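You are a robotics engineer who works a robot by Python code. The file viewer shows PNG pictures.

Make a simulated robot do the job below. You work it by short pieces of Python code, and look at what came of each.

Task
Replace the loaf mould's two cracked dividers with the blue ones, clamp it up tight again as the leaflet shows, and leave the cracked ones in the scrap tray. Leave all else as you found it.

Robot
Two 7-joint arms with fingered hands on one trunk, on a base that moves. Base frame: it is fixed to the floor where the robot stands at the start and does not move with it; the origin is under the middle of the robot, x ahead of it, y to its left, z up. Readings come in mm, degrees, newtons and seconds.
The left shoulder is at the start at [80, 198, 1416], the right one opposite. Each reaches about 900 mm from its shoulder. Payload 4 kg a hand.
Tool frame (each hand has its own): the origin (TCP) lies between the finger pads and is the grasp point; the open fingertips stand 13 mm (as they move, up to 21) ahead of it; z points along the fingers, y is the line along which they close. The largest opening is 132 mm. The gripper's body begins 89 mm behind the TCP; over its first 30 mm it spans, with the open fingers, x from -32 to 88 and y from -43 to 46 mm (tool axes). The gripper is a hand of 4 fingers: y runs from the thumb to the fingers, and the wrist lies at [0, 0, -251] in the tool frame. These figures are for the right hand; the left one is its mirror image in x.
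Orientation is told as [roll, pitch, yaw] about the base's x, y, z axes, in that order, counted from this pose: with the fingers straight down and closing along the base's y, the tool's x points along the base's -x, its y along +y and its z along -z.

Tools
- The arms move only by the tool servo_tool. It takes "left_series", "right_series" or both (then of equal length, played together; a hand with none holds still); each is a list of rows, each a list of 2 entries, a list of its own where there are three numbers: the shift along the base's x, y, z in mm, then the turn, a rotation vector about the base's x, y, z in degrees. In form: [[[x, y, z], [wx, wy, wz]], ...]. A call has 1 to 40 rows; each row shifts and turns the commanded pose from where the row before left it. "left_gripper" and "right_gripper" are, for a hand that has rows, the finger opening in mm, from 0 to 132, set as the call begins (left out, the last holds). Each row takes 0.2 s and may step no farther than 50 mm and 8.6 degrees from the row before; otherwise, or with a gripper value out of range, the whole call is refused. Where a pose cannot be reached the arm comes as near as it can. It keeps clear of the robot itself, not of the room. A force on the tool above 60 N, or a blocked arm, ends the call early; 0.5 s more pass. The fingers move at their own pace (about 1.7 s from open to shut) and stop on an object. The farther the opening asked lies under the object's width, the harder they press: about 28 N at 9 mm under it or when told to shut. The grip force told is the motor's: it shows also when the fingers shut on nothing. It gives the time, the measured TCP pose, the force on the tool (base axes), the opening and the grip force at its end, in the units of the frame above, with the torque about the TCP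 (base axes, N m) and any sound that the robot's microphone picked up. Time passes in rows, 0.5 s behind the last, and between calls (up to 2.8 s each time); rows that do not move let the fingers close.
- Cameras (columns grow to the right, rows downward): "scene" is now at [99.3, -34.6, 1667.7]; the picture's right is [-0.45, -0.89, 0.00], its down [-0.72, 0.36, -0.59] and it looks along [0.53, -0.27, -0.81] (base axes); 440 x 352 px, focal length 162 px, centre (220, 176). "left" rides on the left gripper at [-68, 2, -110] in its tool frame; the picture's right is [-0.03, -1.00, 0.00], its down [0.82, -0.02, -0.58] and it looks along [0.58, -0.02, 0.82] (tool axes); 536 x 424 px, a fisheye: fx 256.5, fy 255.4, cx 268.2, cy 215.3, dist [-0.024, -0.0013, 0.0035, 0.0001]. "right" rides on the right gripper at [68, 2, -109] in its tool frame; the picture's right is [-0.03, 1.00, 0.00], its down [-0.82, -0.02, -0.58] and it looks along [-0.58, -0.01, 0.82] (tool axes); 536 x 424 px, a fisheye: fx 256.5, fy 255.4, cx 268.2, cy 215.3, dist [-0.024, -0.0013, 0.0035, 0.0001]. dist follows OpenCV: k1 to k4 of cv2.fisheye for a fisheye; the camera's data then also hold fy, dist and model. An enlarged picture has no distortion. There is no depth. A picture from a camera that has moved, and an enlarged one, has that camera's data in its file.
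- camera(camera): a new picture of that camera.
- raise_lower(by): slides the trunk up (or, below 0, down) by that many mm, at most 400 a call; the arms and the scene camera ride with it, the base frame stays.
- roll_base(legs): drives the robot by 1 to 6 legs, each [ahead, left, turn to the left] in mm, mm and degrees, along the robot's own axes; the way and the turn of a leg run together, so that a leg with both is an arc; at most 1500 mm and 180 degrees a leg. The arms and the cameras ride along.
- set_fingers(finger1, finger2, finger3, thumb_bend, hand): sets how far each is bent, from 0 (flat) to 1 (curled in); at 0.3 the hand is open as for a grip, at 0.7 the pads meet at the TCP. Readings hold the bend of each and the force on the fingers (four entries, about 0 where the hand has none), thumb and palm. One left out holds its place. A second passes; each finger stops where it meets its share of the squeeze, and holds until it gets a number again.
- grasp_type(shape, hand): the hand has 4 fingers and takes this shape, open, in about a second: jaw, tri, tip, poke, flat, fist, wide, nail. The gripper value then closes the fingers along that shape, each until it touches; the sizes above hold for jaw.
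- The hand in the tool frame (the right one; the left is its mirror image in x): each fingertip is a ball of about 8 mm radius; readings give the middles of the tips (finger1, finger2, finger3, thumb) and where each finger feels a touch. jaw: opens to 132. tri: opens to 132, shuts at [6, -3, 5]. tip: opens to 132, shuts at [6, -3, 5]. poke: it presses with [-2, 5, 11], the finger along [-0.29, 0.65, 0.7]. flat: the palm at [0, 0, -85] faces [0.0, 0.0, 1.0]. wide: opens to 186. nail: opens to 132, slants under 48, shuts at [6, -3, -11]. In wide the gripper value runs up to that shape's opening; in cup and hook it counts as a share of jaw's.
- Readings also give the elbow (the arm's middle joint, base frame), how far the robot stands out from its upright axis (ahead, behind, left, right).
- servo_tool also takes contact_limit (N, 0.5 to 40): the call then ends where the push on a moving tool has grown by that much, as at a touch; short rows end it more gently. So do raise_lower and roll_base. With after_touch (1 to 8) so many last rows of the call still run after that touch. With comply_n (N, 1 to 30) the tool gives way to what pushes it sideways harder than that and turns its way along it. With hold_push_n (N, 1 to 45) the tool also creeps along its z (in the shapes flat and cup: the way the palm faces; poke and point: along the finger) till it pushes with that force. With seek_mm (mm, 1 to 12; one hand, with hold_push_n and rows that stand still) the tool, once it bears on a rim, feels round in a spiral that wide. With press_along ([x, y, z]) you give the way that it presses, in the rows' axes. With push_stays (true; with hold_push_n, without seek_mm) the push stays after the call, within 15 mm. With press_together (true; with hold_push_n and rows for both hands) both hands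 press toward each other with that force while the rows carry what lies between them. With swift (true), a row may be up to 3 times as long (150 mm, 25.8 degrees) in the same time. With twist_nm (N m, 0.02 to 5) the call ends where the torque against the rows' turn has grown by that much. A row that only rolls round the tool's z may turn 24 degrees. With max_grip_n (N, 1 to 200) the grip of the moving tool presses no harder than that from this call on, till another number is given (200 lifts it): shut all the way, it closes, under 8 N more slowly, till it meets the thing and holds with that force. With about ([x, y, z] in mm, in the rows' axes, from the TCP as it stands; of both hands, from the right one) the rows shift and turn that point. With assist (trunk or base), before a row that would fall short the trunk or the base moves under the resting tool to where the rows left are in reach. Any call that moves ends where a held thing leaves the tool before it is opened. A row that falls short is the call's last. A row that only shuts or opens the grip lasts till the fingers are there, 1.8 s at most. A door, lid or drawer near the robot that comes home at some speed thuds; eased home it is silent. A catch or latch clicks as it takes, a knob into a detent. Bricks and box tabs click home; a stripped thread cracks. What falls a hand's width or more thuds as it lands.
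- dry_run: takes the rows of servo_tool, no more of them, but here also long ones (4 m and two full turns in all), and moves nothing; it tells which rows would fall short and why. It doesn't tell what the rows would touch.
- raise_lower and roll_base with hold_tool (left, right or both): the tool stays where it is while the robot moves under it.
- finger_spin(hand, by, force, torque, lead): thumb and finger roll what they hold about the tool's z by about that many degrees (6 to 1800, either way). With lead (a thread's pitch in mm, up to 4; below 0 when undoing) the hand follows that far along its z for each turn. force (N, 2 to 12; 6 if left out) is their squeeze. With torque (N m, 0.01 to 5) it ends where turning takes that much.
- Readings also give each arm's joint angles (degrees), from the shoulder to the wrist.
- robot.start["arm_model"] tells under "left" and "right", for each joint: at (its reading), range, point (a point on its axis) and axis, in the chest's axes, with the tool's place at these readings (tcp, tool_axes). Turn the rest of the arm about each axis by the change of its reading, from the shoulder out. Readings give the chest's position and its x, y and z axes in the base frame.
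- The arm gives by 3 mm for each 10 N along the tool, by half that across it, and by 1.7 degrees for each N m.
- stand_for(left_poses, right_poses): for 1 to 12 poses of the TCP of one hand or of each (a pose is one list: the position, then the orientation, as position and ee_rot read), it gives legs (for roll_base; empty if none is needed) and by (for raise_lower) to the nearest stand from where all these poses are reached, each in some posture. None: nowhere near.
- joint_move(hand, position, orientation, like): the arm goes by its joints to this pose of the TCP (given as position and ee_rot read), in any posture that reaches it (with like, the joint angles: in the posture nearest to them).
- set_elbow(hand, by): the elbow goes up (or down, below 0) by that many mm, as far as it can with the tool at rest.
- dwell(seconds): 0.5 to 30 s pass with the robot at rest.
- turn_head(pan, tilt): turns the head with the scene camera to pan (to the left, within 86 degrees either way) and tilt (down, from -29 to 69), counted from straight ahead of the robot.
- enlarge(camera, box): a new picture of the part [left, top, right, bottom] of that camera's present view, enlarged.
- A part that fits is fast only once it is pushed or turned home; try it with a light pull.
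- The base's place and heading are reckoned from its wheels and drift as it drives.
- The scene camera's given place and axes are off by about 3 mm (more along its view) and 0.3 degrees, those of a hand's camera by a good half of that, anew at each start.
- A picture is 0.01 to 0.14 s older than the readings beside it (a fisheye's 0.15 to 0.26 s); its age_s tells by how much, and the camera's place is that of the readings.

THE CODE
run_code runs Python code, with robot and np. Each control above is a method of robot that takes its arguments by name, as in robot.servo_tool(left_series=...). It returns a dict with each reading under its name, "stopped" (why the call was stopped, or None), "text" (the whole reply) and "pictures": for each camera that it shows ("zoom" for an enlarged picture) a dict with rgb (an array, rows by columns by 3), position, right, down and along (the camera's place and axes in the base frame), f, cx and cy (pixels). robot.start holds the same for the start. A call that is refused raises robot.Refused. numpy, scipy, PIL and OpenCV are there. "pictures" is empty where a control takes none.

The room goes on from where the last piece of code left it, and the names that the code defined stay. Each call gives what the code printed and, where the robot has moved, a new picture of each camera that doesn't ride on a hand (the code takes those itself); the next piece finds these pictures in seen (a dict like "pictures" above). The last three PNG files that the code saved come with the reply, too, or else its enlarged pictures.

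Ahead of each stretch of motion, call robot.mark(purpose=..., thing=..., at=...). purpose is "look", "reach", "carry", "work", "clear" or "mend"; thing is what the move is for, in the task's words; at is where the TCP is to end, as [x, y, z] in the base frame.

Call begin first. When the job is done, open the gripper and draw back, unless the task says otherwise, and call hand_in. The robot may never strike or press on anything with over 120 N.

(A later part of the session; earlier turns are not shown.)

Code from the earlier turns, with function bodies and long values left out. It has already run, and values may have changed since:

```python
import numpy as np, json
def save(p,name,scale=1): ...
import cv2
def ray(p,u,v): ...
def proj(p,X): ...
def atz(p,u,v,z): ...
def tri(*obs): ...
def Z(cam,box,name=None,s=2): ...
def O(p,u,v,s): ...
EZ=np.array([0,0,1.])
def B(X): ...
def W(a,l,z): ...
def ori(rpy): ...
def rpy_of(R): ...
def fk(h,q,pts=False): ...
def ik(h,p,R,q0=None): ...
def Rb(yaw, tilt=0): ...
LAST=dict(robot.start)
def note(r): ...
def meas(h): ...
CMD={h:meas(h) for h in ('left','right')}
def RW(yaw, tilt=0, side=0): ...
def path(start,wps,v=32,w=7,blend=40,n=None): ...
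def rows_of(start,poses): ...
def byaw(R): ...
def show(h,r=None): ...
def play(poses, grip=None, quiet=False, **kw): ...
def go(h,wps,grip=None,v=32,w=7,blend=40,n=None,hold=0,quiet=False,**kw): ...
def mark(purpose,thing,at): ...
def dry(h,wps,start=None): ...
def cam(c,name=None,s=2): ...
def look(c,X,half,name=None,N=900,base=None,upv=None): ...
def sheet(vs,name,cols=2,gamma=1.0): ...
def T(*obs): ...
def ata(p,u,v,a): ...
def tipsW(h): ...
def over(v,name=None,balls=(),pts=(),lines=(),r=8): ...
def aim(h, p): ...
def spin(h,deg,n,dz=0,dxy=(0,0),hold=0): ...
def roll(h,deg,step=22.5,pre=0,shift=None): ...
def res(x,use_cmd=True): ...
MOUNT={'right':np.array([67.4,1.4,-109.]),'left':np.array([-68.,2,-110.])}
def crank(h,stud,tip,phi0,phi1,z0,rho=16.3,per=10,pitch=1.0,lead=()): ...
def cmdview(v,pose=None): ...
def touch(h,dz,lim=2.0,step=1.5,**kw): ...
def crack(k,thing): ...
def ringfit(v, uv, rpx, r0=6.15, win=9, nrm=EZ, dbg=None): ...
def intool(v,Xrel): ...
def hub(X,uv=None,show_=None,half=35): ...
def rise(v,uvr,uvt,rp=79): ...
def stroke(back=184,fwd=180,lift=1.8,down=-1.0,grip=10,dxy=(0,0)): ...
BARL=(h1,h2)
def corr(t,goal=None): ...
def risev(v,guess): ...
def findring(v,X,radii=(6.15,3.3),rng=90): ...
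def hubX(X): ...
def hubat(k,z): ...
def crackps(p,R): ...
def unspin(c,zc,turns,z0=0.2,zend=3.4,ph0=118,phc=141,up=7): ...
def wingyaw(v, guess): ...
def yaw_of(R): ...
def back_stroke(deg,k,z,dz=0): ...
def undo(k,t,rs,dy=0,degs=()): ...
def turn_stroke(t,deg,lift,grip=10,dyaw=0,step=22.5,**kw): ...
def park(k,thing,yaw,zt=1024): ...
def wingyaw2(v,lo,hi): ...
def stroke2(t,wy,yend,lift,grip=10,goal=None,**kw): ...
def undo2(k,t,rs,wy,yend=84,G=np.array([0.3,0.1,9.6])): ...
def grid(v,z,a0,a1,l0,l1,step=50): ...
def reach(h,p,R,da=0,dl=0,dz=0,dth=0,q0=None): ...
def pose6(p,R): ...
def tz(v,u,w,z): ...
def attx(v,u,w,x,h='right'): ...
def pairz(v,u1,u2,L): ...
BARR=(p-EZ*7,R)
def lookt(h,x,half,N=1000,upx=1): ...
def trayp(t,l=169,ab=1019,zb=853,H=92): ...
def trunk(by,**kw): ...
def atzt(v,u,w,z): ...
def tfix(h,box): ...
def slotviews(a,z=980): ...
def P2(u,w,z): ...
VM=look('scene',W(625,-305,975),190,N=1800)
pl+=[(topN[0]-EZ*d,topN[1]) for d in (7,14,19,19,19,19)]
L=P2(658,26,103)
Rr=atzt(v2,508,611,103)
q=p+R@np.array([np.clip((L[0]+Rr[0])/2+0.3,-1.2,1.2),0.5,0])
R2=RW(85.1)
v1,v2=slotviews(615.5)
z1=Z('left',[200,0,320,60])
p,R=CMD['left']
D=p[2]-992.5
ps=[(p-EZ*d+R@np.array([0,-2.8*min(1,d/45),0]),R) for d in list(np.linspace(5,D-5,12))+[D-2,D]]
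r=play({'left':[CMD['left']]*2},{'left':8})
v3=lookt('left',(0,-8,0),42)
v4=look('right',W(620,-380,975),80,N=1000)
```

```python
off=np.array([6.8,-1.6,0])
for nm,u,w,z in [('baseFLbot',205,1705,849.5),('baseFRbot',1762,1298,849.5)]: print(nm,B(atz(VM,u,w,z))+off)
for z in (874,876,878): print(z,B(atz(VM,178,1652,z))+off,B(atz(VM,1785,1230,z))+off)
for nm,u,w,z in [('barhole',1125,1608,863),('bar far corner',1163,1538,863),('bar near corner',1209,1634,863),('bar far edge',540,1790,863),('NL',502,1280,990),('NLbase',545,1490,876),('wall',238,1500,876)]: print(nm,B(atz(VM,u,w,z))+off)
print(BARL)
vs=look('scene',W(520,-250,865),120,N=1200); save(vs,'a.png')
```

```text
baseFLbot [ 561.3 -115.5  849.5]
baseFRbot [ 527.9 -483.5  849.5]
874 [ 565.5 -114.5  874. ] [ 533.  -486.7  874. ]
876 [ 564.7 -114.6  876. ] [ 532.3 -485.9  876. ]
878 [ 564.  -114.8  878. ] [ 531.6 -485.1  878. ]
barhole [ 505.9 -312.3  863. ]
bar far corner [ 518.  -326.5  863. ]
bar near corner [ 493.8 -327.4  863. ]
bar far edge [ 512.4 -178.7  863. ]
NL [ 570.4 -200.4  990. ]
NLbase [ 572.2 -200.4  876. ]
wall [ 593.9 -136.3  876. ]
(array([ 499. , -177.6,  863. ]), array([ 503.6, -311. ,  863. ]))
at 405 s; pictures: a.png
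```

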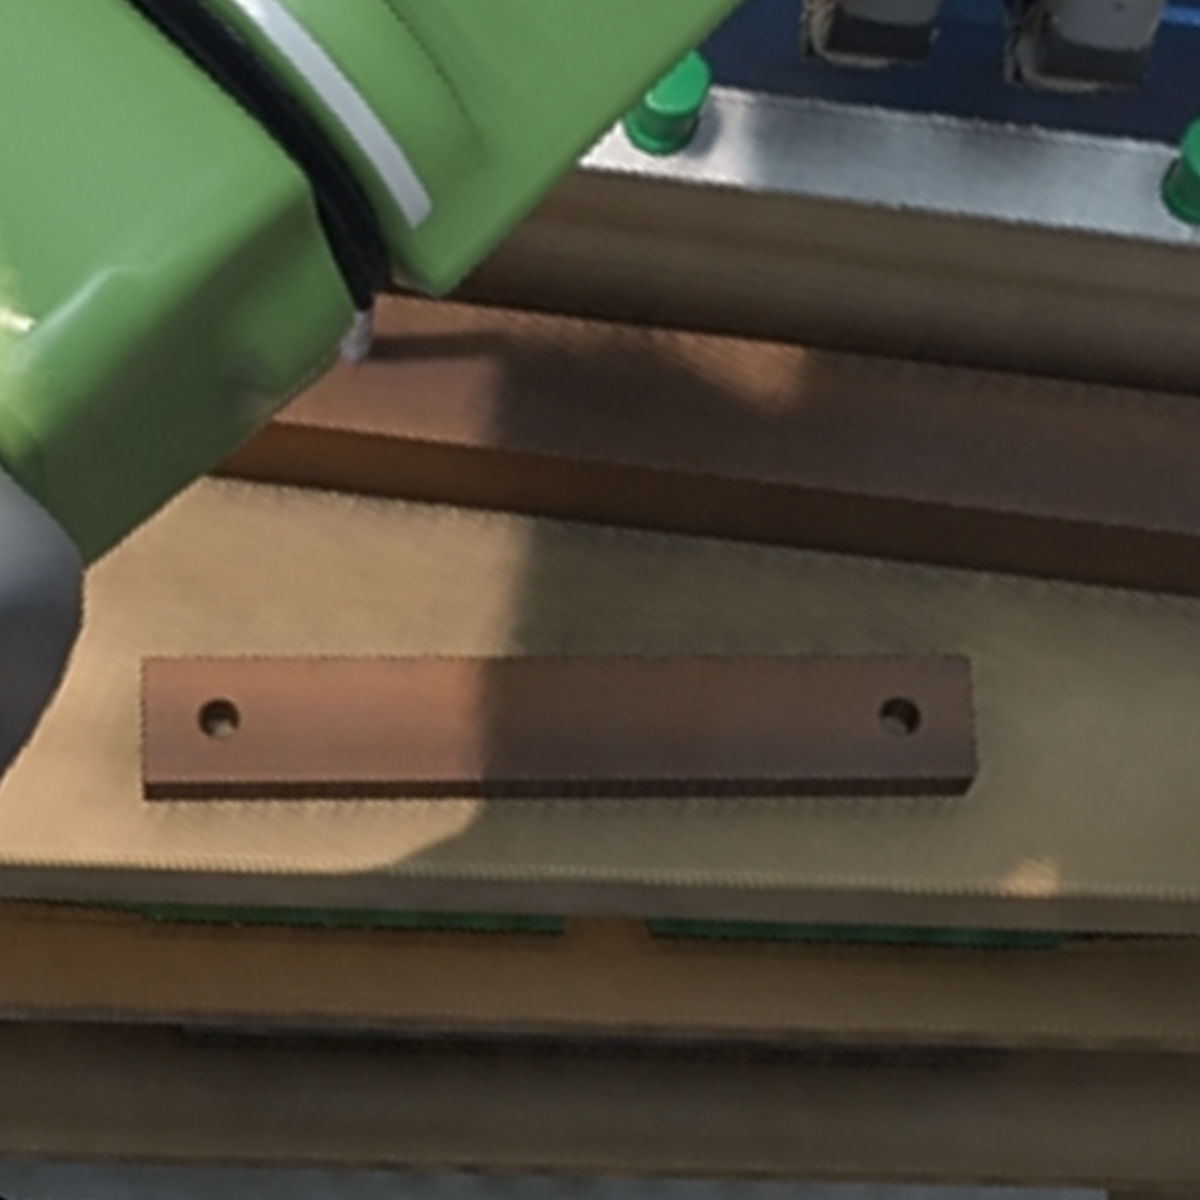

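```python
vr=lookt('right',(18,40,-30),45); vl=lookt('left',(-18,-35,-30),45); sheet([vr,vl],'a.png',2,0.7); print(LAST['right_width'],LAST['left_width'])
```

```text
20.0 7.8
at 405 s; pictures: a.png
```

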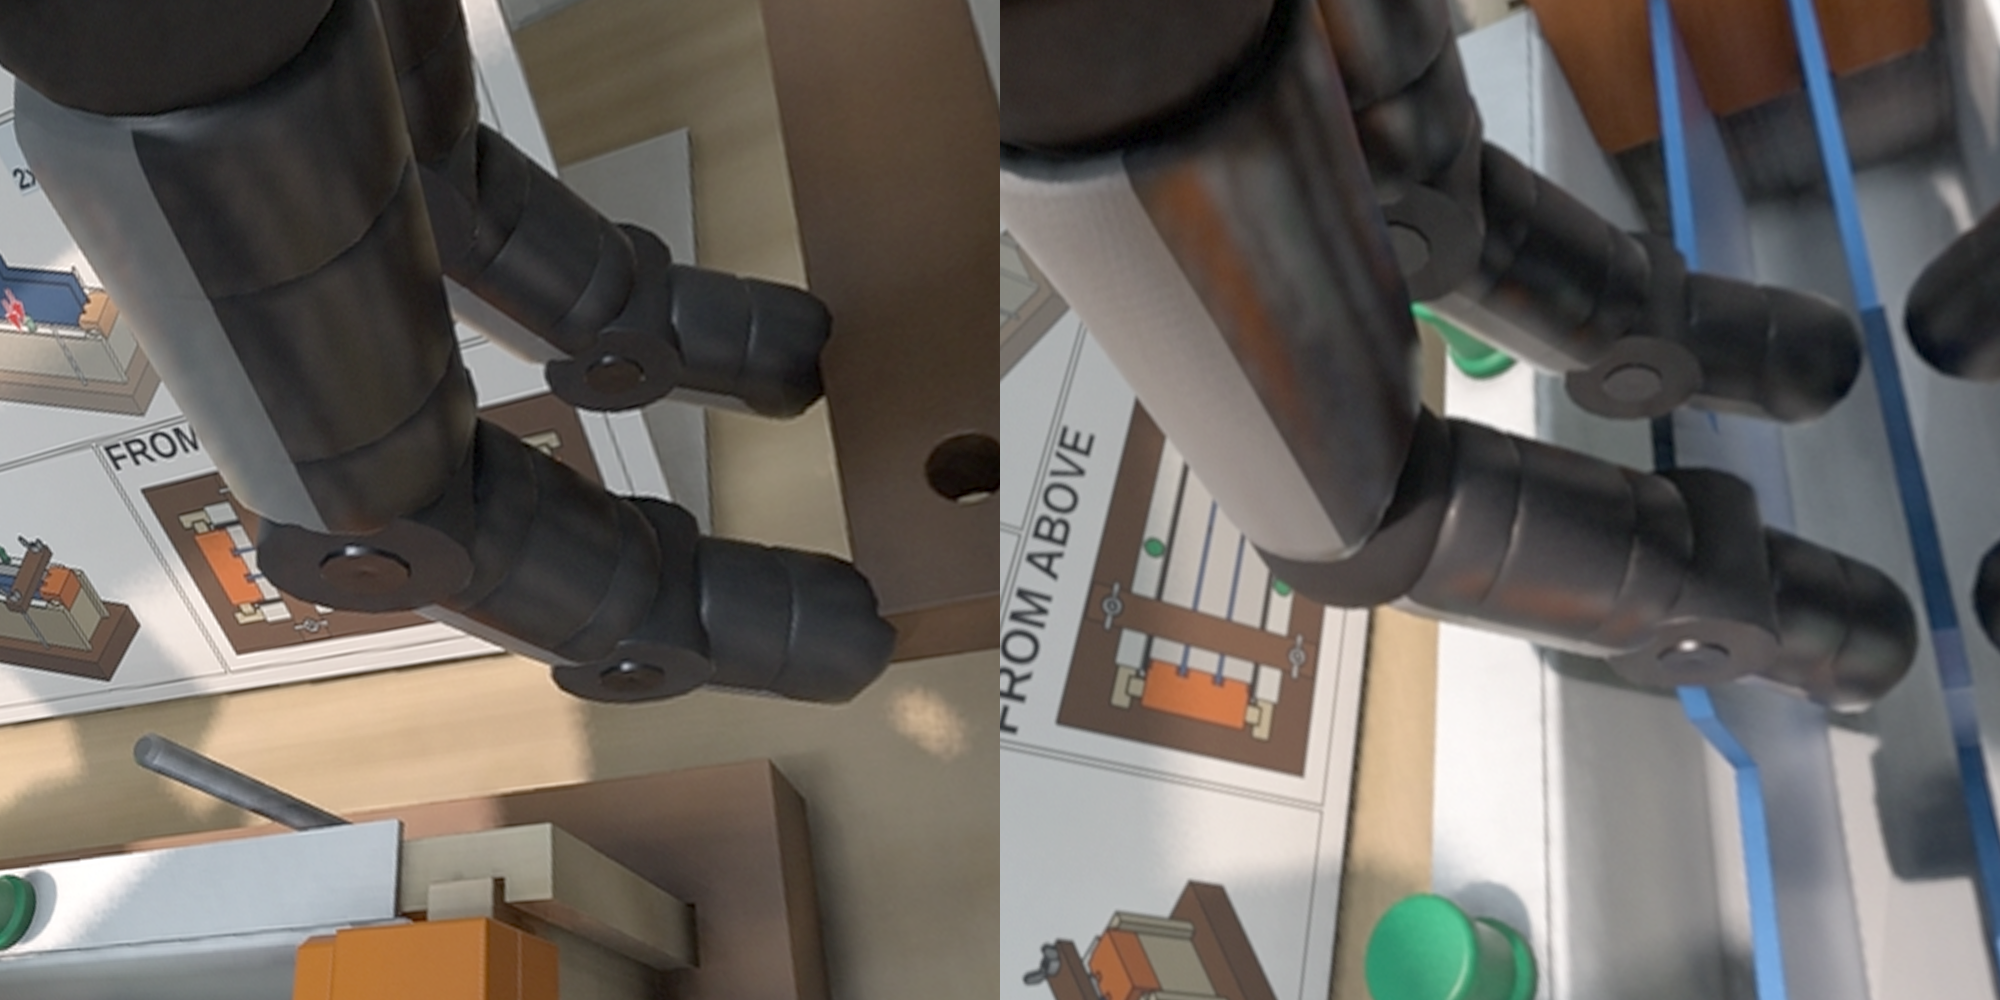

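```python
print(attx(vr,365,567,28),attx(vr,258,555,28),attx(vr,630,675,27))
CH=np.array(LAST['chest position']); CA=np.array(LAST['chest axes'])
print(dry('left',[(W(615,-303,1030),RW(85)),(W(500,-184,1020),RW(92)),(W(500,-184,866),RW(92)),(W(500,-184,1015),RW(92)),(W(540,-190,1020),RW(135)),(W(577,-201,1015),RW(174.7)),(W(577,-201,981),RW(174.7))]))
q=np.array(LAST['left_joint angles'])
for P,y in [((500,-184,1020),92),((500,-184,866),92),((577,-201,981),174.7)]:
    q,e=reach('left',W(*P),RW(y),q0=q); print(P,round(e,1),np.round(q),[np.round(B(CH+CA.T@x)).tolist() for x in fk('left',q,True)[2][2:6]])
print(B(BARR[0]),yaw_of(BARR[1]))
```

```text
[ 28.   45.1 -42.3] [ 28.   51.4 -47.6] [ 27.   34.9 -10.2]
every row is in reach
(500, -184, 1020) 0.0 [-42. -23.  72.  63. 122. 145. -13.] [[170.0, 117.0, 1279.0], [280.0, 16.0, 1194.0], [357.0, -54.0, 1196.0], [500.0, -184.0, 1271.0]]
(500, -184, 866) 0.0 [-42.  -1.  15.  84. 139. 121.   3.] [[217.0, 74.0, 1265.0], [273.0, 23.0, 1111.0], [348.0, -46.0, 1089.0], [500.0, -184.0, 1117.0]]
(577, -201, 981) 0.0 [-37.  -4.  59.  48. 133. 130.  75.] [[209.0, 80.0, 1266.0], [334.0, -16.0, 1198.0], [416.0, -79.0, 1185.0], [577.0, -201.0, 1232.0]]
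[ 557.1 -401.4  980.6] -4.6000000000000005
at 405 s; pictures: scene
```

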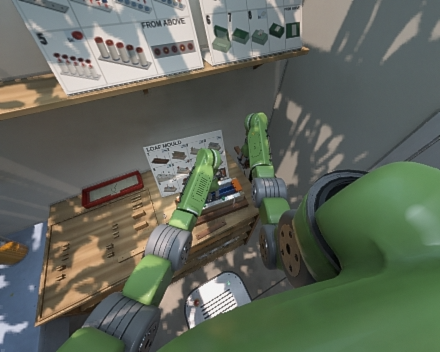

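```python
h1=B(atz(vs,219,718,863))+off; h2=B(atz(vs,900,717,863))+off; print(h1,h2)
dirb=(h2-h1)/np.linalg.norm(h2-h1); yb=np.degrees(np.arctan2(dirb[1],dirb[0]))+180; print(yb)
G=h1+5*dirb
p,R=CMD['left']; b=B(p)
pl=[(p+EZ*d,R) for d in (6,16)]
pl+=path(pl[-1],[(W(b[0],b[1],1030),R),(W(G[0]-6,G[1],1024),RW(yb)),(W(G[0]-1,G[1],887),RW(yb))],v=36,w=5,blend=22); pl+=[pl[-1]]*3
topR=(W(557.1,-401.4,1022),BARR[1])
pr=[CMD['right']]*3+path(CMD['right'],[topR],v=26); pr+=[(topR[0]-EZ*d,topR[1]) for d in (5,9,10)]
n=max(len(pr),len(pl)); pr+=[pr[-1]]*(n-len(pr)); pl+=[pl[-1]]*(n-len(pl))
print([np.round(B(x[0])).tolist() for x in pl])
d=robot.dry_run(right_series=rows_of(CMD['right'],pr),left_series=rows_of(CMD['left'],pl))['text']; print(d[:60]); assert d.startswith('every')
```

```text
[ 500.1 -176.5  863. ] [ 504.9 -312.3  863. ]
92.02239358683987
[[618.0, -303.0, 998.0], [618.0, -303.0, 1008.0], [617.0, -303.0, 1022.0], [601.0, -286.0, 1029.0], [576.0, -261.0, 1028.0], [550.0, -237.0, 1027.0], [525.0, -212.0, 1026.0], [501.0, -188.0, 1021.0], [496.0, -182.0, 989.0], [497.0, -182.0, 953.0], [498.0, -182.0, 920.0], [499.0, -182.0, 898.0], [499.0, -182.0, 887.0], [499.0, -182.0, 887.0], [499.0, -182.0, 887.0], [499.0, -182.0, 887.0]]
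every row is in reach
left fingertips at the last pose, as n
at 405 s; pictures: scene
```

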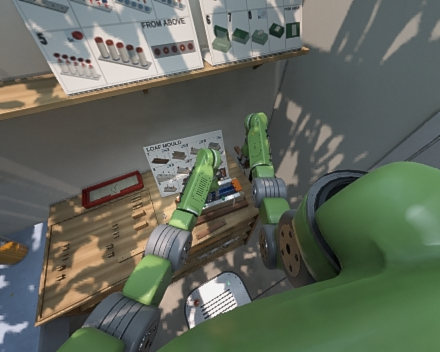

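```python
r=play({'left':pl[:2]},quiet=True)
mark('carry','right clamp bar',BARR[0])
r=play({'left':pl[2:],'right':pr[2:]},{'left':35})
def barviews(h):
    s=1 if h=='left' else -1
    return lookt(h,(-5*s,0,12),22,N=900),lookt(h,(131*s,0,16),22,N=900)
v1,v2=barviews('right'); sheet([v1,v2],'a.png',2,0.8)
v3=lookt('left',(0,0,22),42); v4=lookt('left',(135,0,24),30); sheet([v3,v4],'b.png',2,0.8)
```

```text
left: t=409.7 B=[ 497.5 -182.9  887.1] rpy=[-0.2 -0.2 92. ] d=[-1.7 -1.4  0.1] F=[0.5 1.  0.1] M=[0.01, 0.0, -0.05] w=35.4 g=0.1 ff=[0.0, 0.0, 0.0, 0.0, 0.0, 0.0]
right: t=409.7 B=[ 557.9 -402.2 1008.8] rpy=[ 0.1  0.1 -4.9] d=[ 0.8 -0.8 -3.2] F=[ 0.1 -0.5 -0.5] M=[-0.02, 0.07, -0.06] w=20.0 g=19.3 ff=[19.1, 18.8, 17.4, 0.0, 20.4, 0.0]
at 410 s; pictures: scene, a.png, b.png
```

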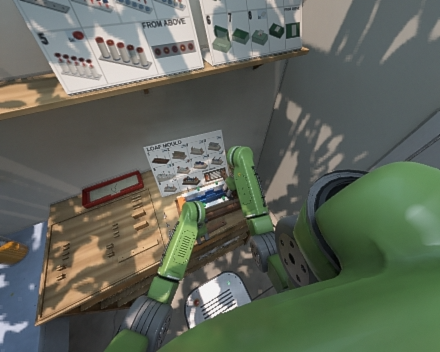

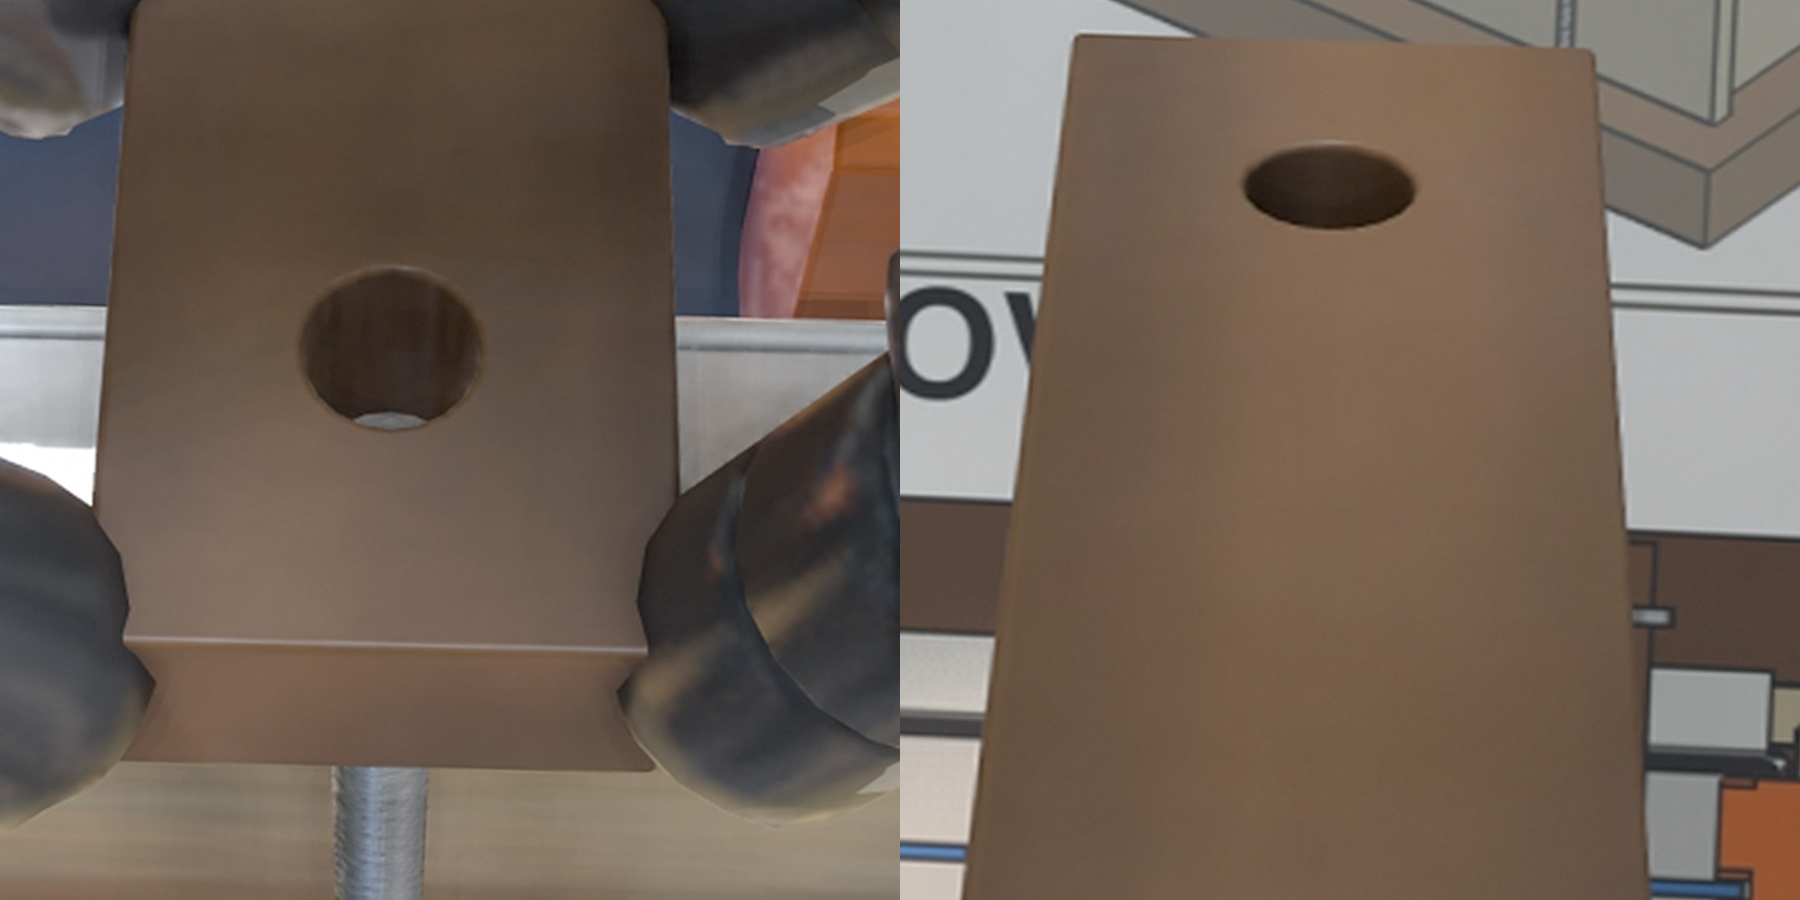

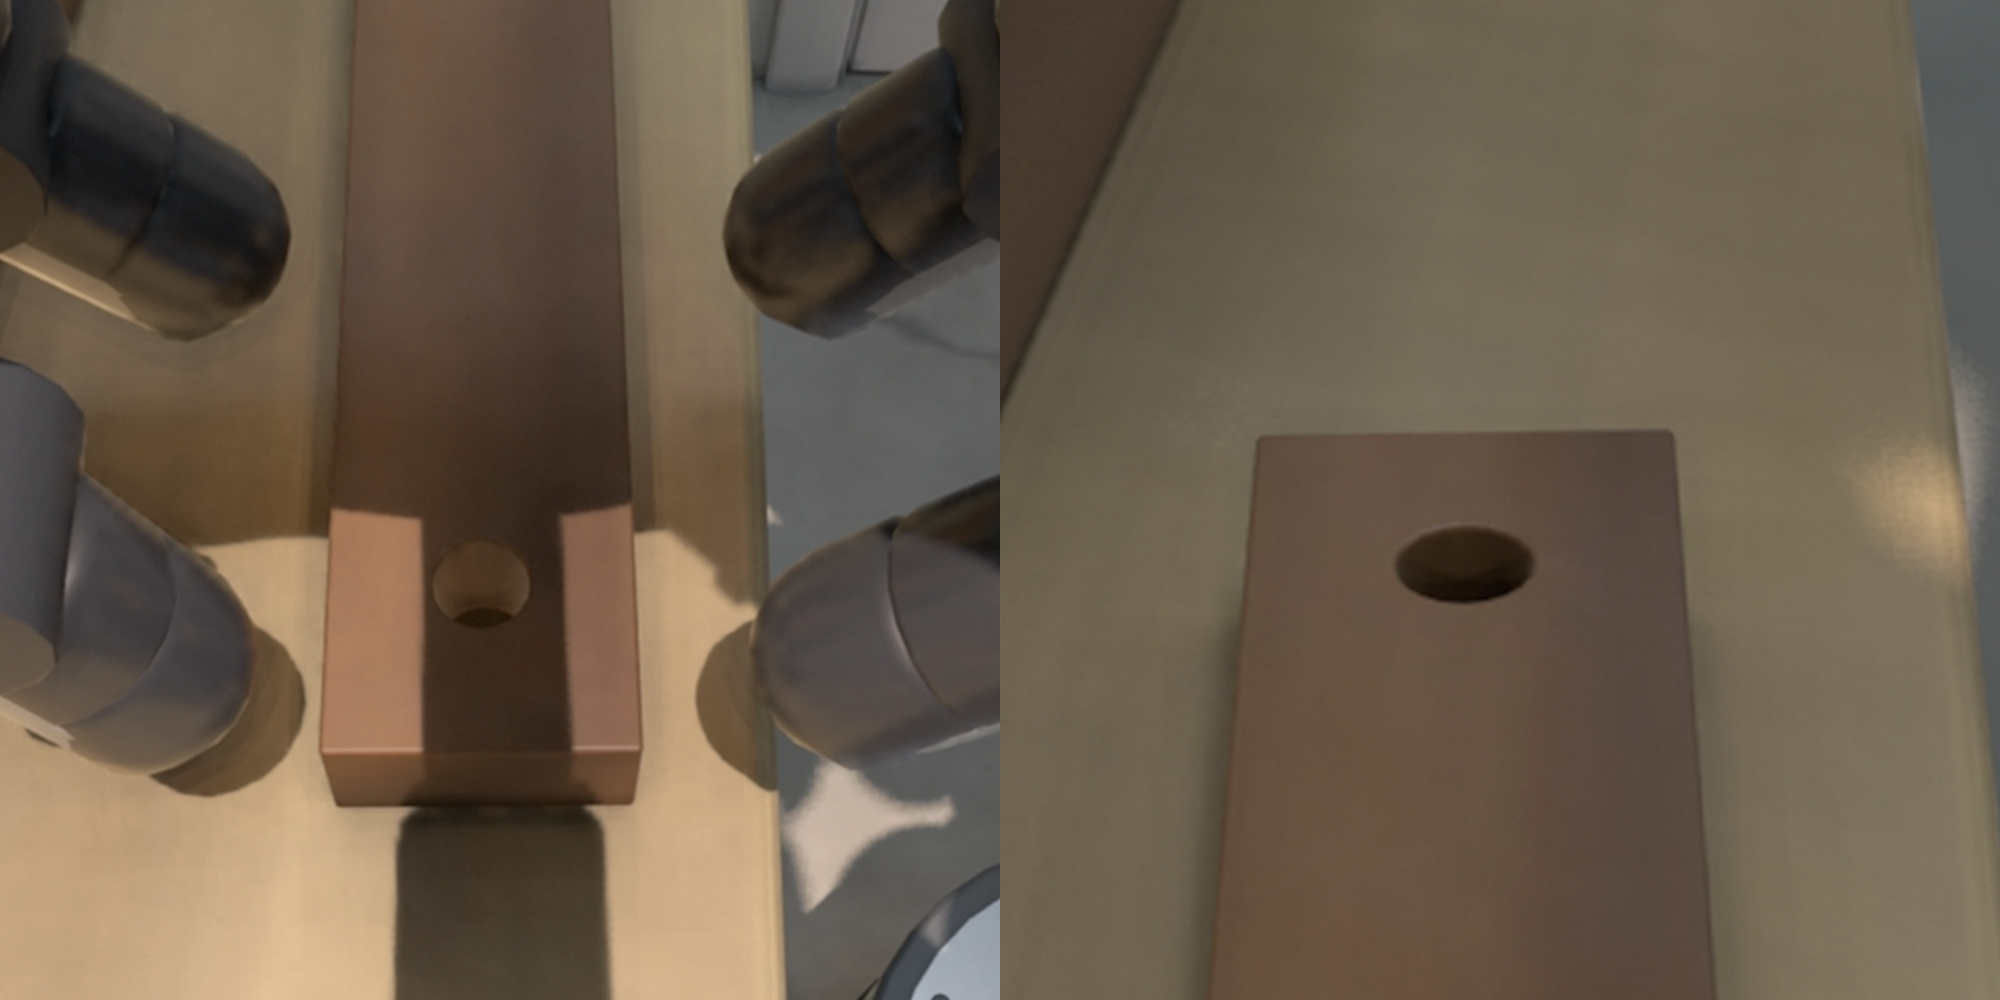

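```python
v5=lookt('right',(0,10,45),62,N=1000); v6=lookt('right',(-115,20,30),50,N=1000); sheet([v5,v6],'a.png',2,0.8)
vs=look('scene',W(615,-400,990),100,N=1400); save(vs,'b.png')
print('holes',atzt(v1,392,348,3.6),atzt(v2,430,187,3.6))
```

```text
holes [4.5 1.  3.6] [-132.6   -0.6    3.6]
at 410 s; pictures: a.png, b.png
```

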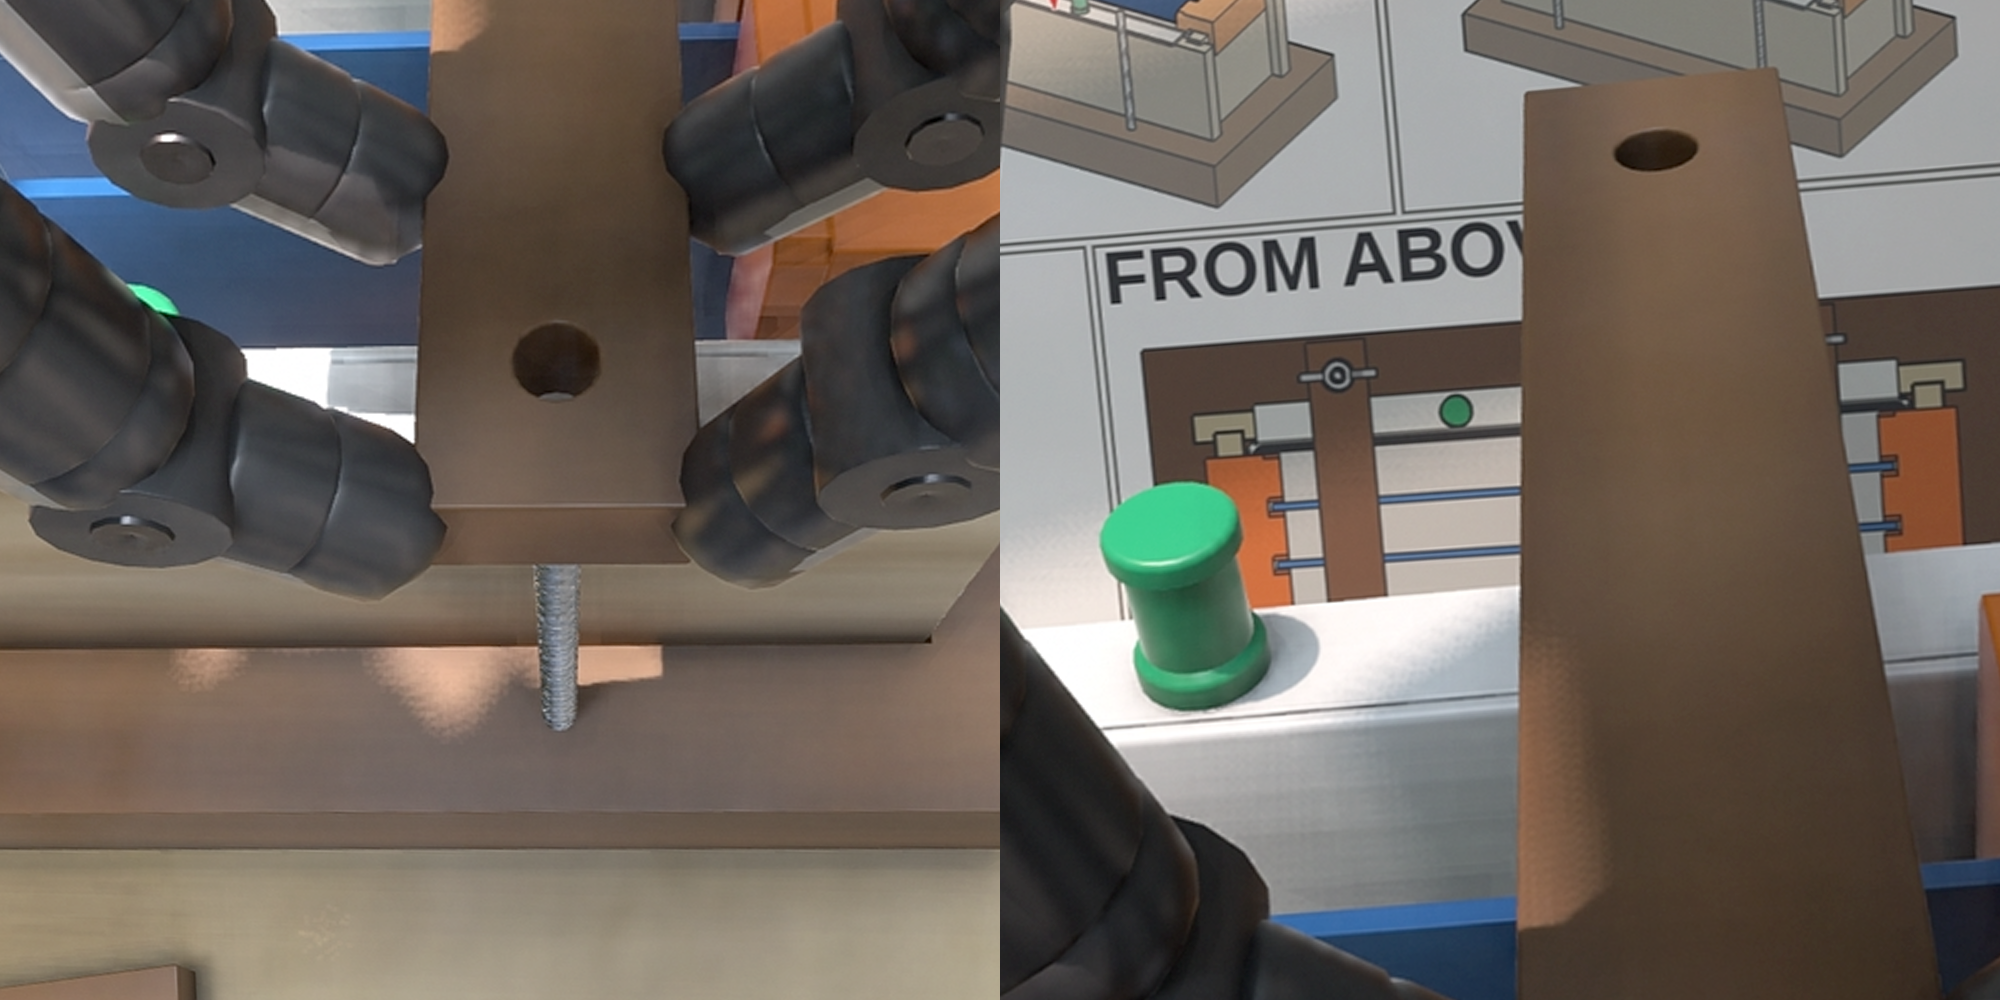

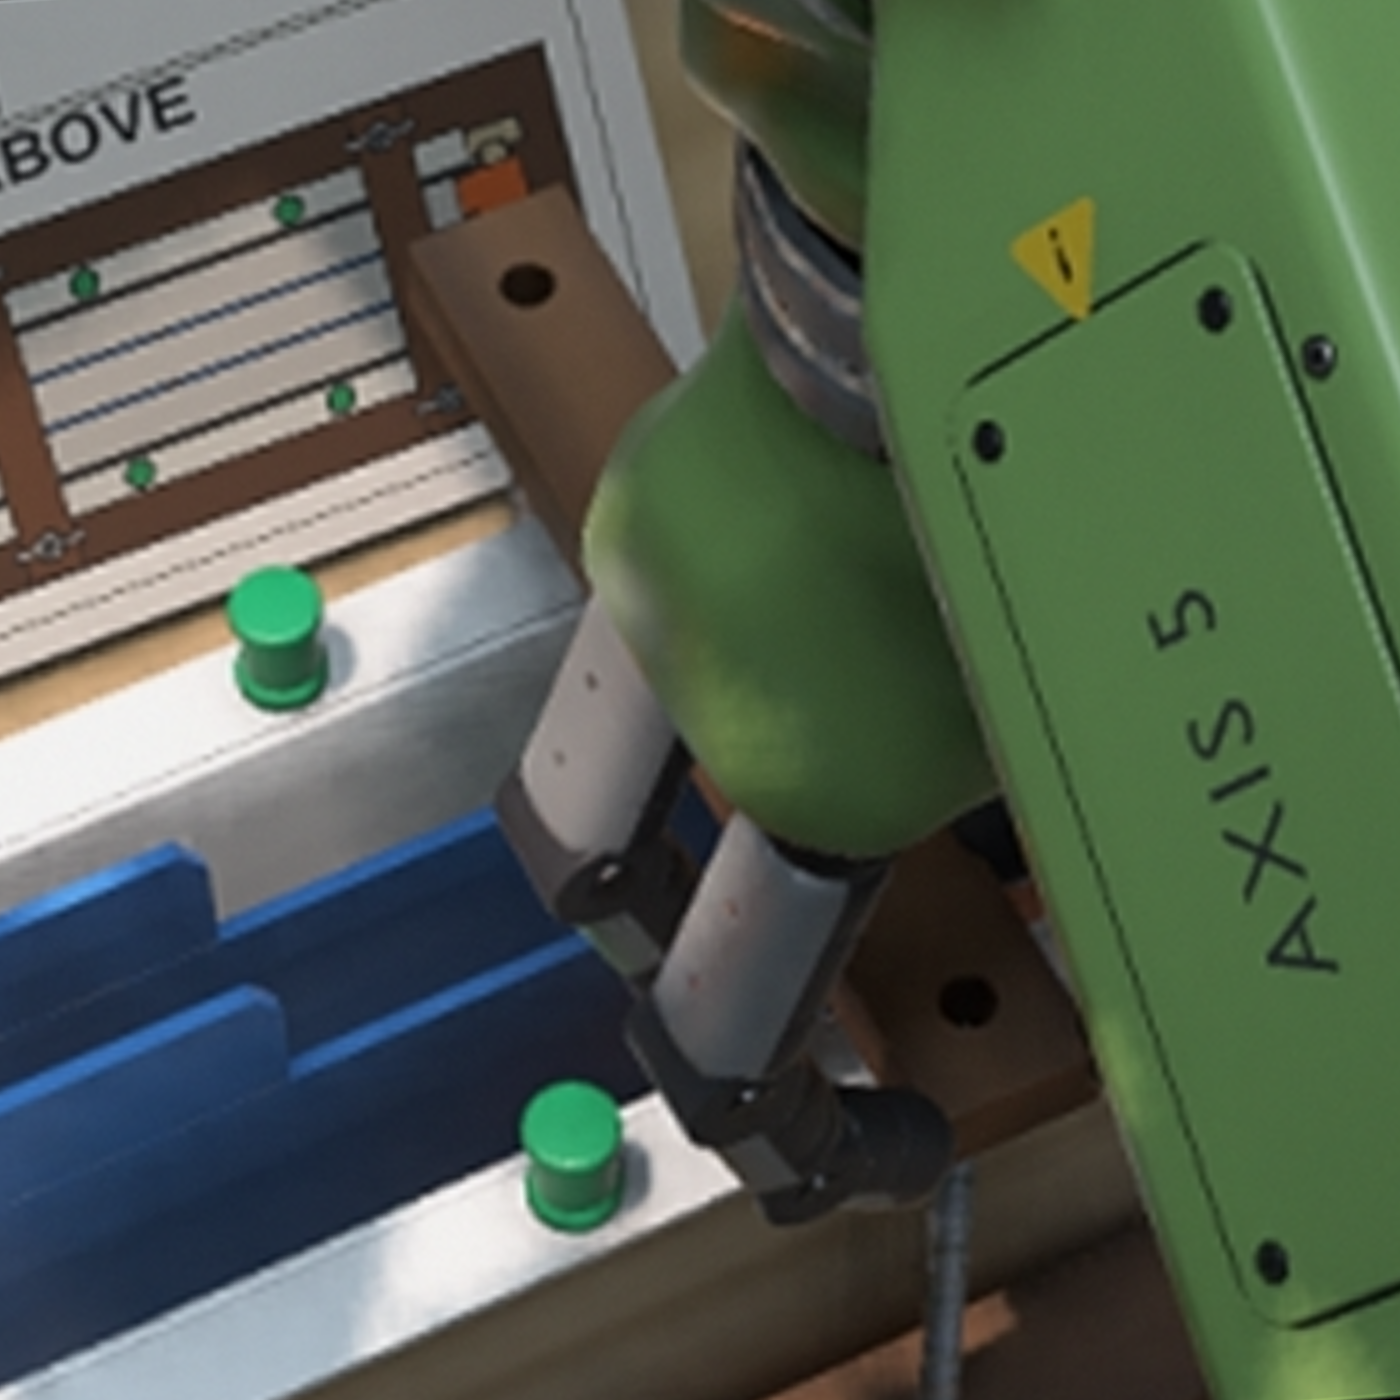

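```python
for nm,v,u,w,z in [('flangeI',v5,350,347,965.5),('flangeI2',v5,750,340,965.5),('pinF',v6,172,523,984),('studfoot',v5,559,714,876),('far flange outer',v6,400,597,965.5)]:
    X,tt=tz(v,u,w,z); print(nm,B(X),tt)
print('shaft',attx(v5,557,570,6.0),attx(v5,559,700,6.0))
for nm,u,w,z in [('farhole',526,284,1005.3),('nearhole',968,999,1005.3),('pinF',275,603,984),('pinN',572,1124,984)]: print(nm,B(atz(vs,u,w,z)))
```

```text
flangeI [ 581.5 -374.7  965.5] [-21.9  27.4  45. ]
flangeI2 [ 576.8 -426.1  965.5] [-21.6 -24.1  44.9]
pinF [ 671.  -360.1  984. ] [-109.8   49.6   26.4]
studfoot [ 554.4 -398.8  876. ] [  2.9   1.  134.5]
far flange outer [ 677.2 -380.2  965.5] [-117.7   30.1   44.8]
shaft [ 6.   1.1 54.1] [  6.    1.  114.2]
farhole [ 681.5 -412.  1005.3]
nearhole [ 546.4 -399.6 1005.3]
pinF [ 665.5 -358.8  984. ]
pinN [ 568.8 -350.1  984. ]
at 410 s; pictures: none, as the robot has not moved
```

```python
p,R=CMD['right']; q=p+R@np.array([1.7,0.2,0])
ps=[(q-EZ*d,R) for d in (0,1.5,4,7,11,15,19,23,26,28,30)]
r=play({'right':ps},contact_limit=2.5)
v1=lookt('right',(0,0,5),55); v2=lookt('right',(-131,0,4),30); sheet([v1,v2],'a.png',2,0.8)
```

```text
right: t=412.7 B=[ 556.6 -401.8  981.6] rpy=[ 0.1  0.1 -4.9] d=[0. 0. 0.] F=[0.4 0.5 0.1] M=[0.02, 0.02, 0.02] w=20.0 g=19.8 ff=[19.1, 18.9, 17.4, 0.1, 20.5, 0.0] STOP:stopped in row 11 (right hand): the force on the tool changed by as much as was asked; the commanded pose now lies on the row's line, as far along as the tool got
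at 413 s; pictures: scene, a.png
```

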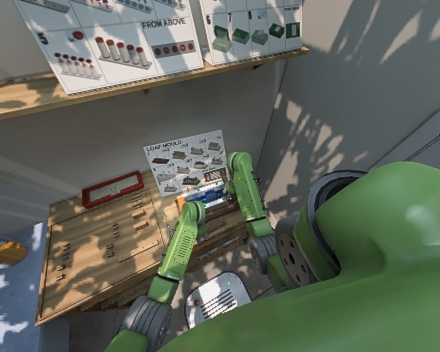

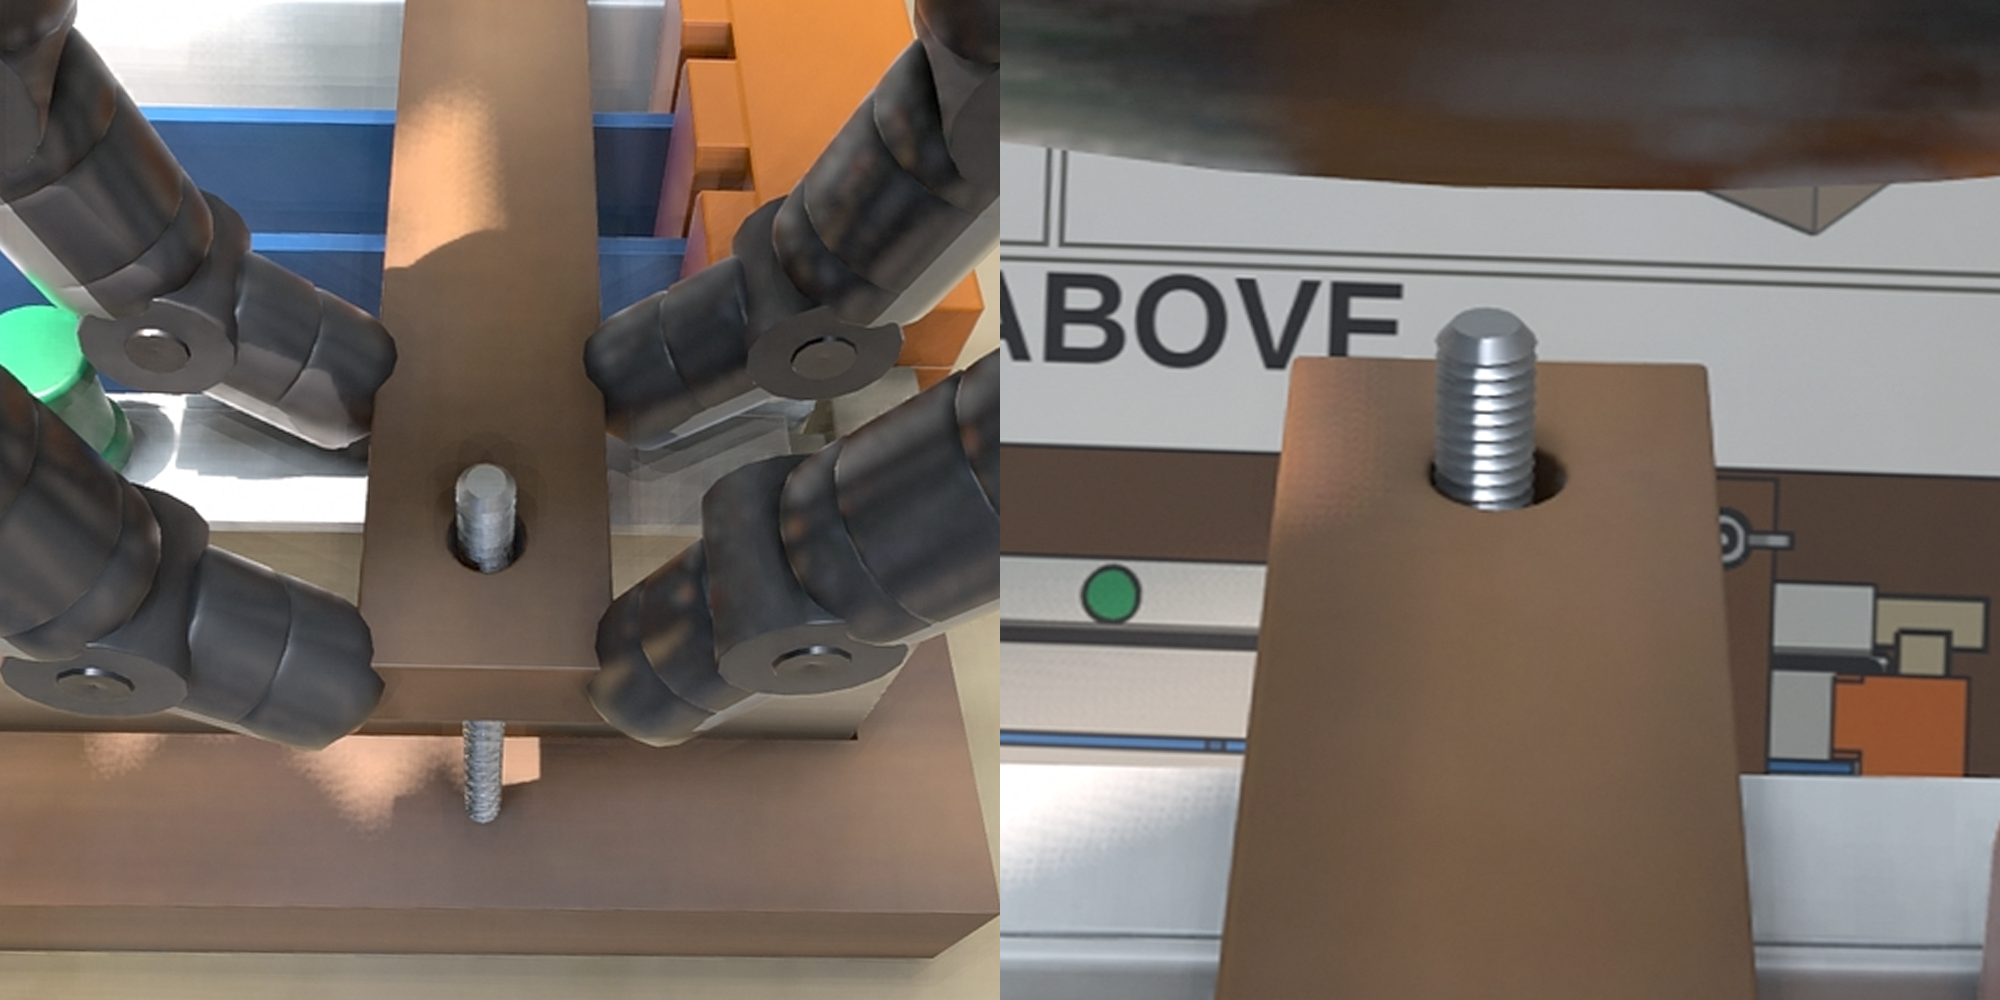

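```python
def pair2(va,u1,vb,u2,L):
    d1=va['tool'][1].T@ray(va,*u1)[1]; d2=vb['tool'][1].T@ray(vb,*u2)[1]; d1=d1/d1[2]; d2=d2/d2[2]; s=L/np.linalg.norm(d1-d2); m=np.array(MOUNT[va['cam']]); return m+s*d1,m+s*d2
e1,e2=pair2(v3,(481,584),v4,(465,565),136.2); print(e1,e2,pairz(v3,(322,750),(641,746),25.5))
mark('clear','right clamp bar',CMD['right'][0]+EZ*40)
r=play({'right':[CMD['right']]*2},{'right':31})
p,R=CMD['left']; dyaw=-np.degrees(np.arctan2(e2[1]-e1[1],e2[0]-e1[0])); print(dyaw)
q=p+R@np.array([e1[0]+5.3,e1[1]-1.4,e1[2]-2.4]); R2=RW(yaw_of(R)+dyaw); print(B(q))
```

```text
[-5.2 -0.2 22.8] [131.   -0.6  22.8] (array([-19.9, -12.8,  22.5]), array([-19.6,  12.7,  22.5]))
right: t=414.1 B=[ 556.1 -402.3  984.3] rpy=[ 0.1  0.1 -4.9] d=[-0.4 -0.5  2.7] F=[-1.  -1.4  0. ] M=[0.01, -0.02, -0.02] w=30.7 g=0.0 ff=[0.1, 0.1, 0.1, 0.1, 0.1, 0.1]
0.20059295444807396
[ 500.8 -181.6  866.6]
at 414 s; pictures: scene
```

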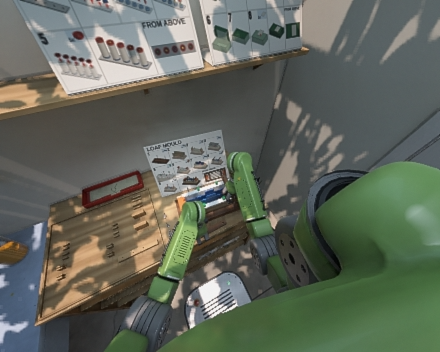

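```python
mark('reach','left clamp bar',q)
pl=[(p+(q-p)*np.array([min(1,s*2),min(1,s*2),s]),R2) for s in (0.22,0.48,0.72,0.9,1,1,1)]
pr0,Rr=CMD['right']; pr=[(pr0+W(a,0,z),Rr) for a,z in ((0,5),(0,14),(0,26),(4,40),(12,52),(20,59),(24,62))]
r=play({'left':pl,'right':pr}); assert not r['stopped']
v3=lookt('left',(0,0,3),42); save(v3,'a.png')
```

```text
left: t=415.8 B=[ 499.5 -183.   869.1] rpy=[-0.2 -0.2 92. ] d=[-1.3 -1.4  2.5] F=[-0.1  0.2 -0.2] M=[0.02, -0.0, -0.01] w=35.4 g=0.0 ff=[0.1, 0.0, 0.1, 0.0, 0.0, 0.0]
right: t=415.8 B=[ 580.2 -400.8 1045.9] rpy=[ 0.1  0.1 -4.9] d=[-0.3  1.   2.3] F=[ 0.7 -0.1 -0.1] M=[-0.01, 0.02, 0.0] w=30.8 g=0.1 ff=[0.0, 0.1, 0.1, 0.1, 0.0, 0.0]
at 416 s; pictures: scene, a.png
```

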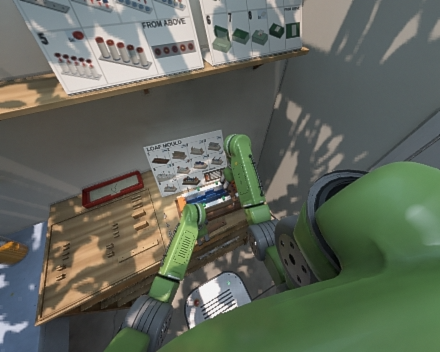

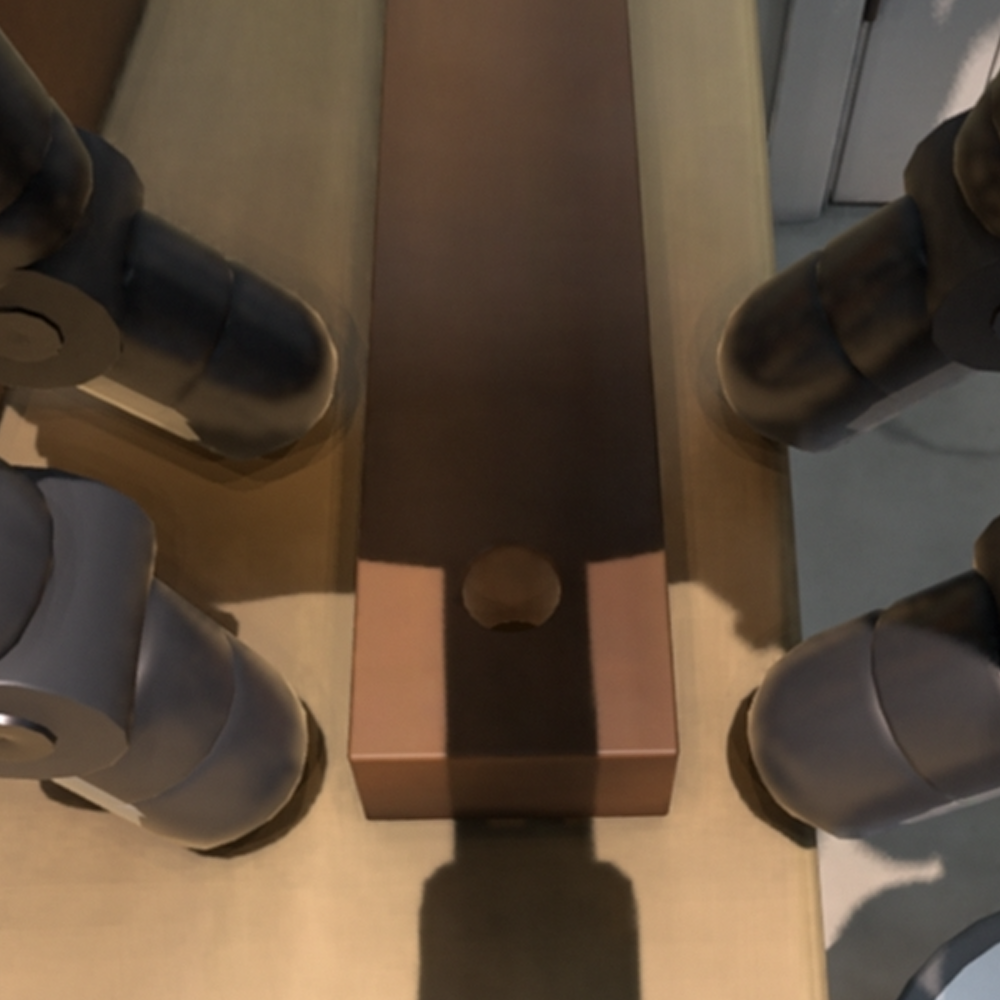

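```python
c1,c2=pairz(v3,(351,756),(678,751),25.5); print(c1,c2)
p,R=CMD['left']; dz=np.clip(c1[2]-2.0,0,4); q=p+R@np.array([np.clip((c1[0]+c2[0])/2+20.6,-2,2),(c1[1]+c2[1])/2-1.4,dz]); print(B(q))
r=play({'left':[((p+q)/2,R),(q,R),(q,R)]},contact_limit=2)
r=play({'left':[CMD['left']]*4},{'left':0},max_grip_n=20); print(LAST['left_touch'])
v3=lookt('left',(0,0,3),42); save(v3,'a.png')
```

```text
[-21.1 -12.2   3.3] [-20.9  13.3   3.3]
[ 501.7 -181.2  865.3]
left: t=416.6 B=[ 499.7 -181.3  867.6] rpy=[-0.2 -0.2 92. ] d=[-1.9 -0.1  2.3] F=[ 0.1 -0.9  0.4] M=[-0.06, -0.06, 0.0] w=35.3 g=0.0 ff=[0.1, 0.0, 0.5, 0.0, 0.0, 0.1]
left: t=418.0 B=[ 499.8 -181.2  867.4] rpy=[-0.2 -0.2 92. ] d=[-1.9 -0.   2.1] F=[-0.6  0.8 -0.3] M=[0.02, -0.01, -0.01] w=21.0 g=19.9 ff=[17.8, 18.1, 17.2, 0.1, 18.8, 0.1]
[[-18.7, 13.9, 5.0], [18.2, 13.2, 5.2], [19.5, -12.9, 4.9], [-18.2, -11.9, 5.5]]
at 418 s; pictures: scene, a.png
```

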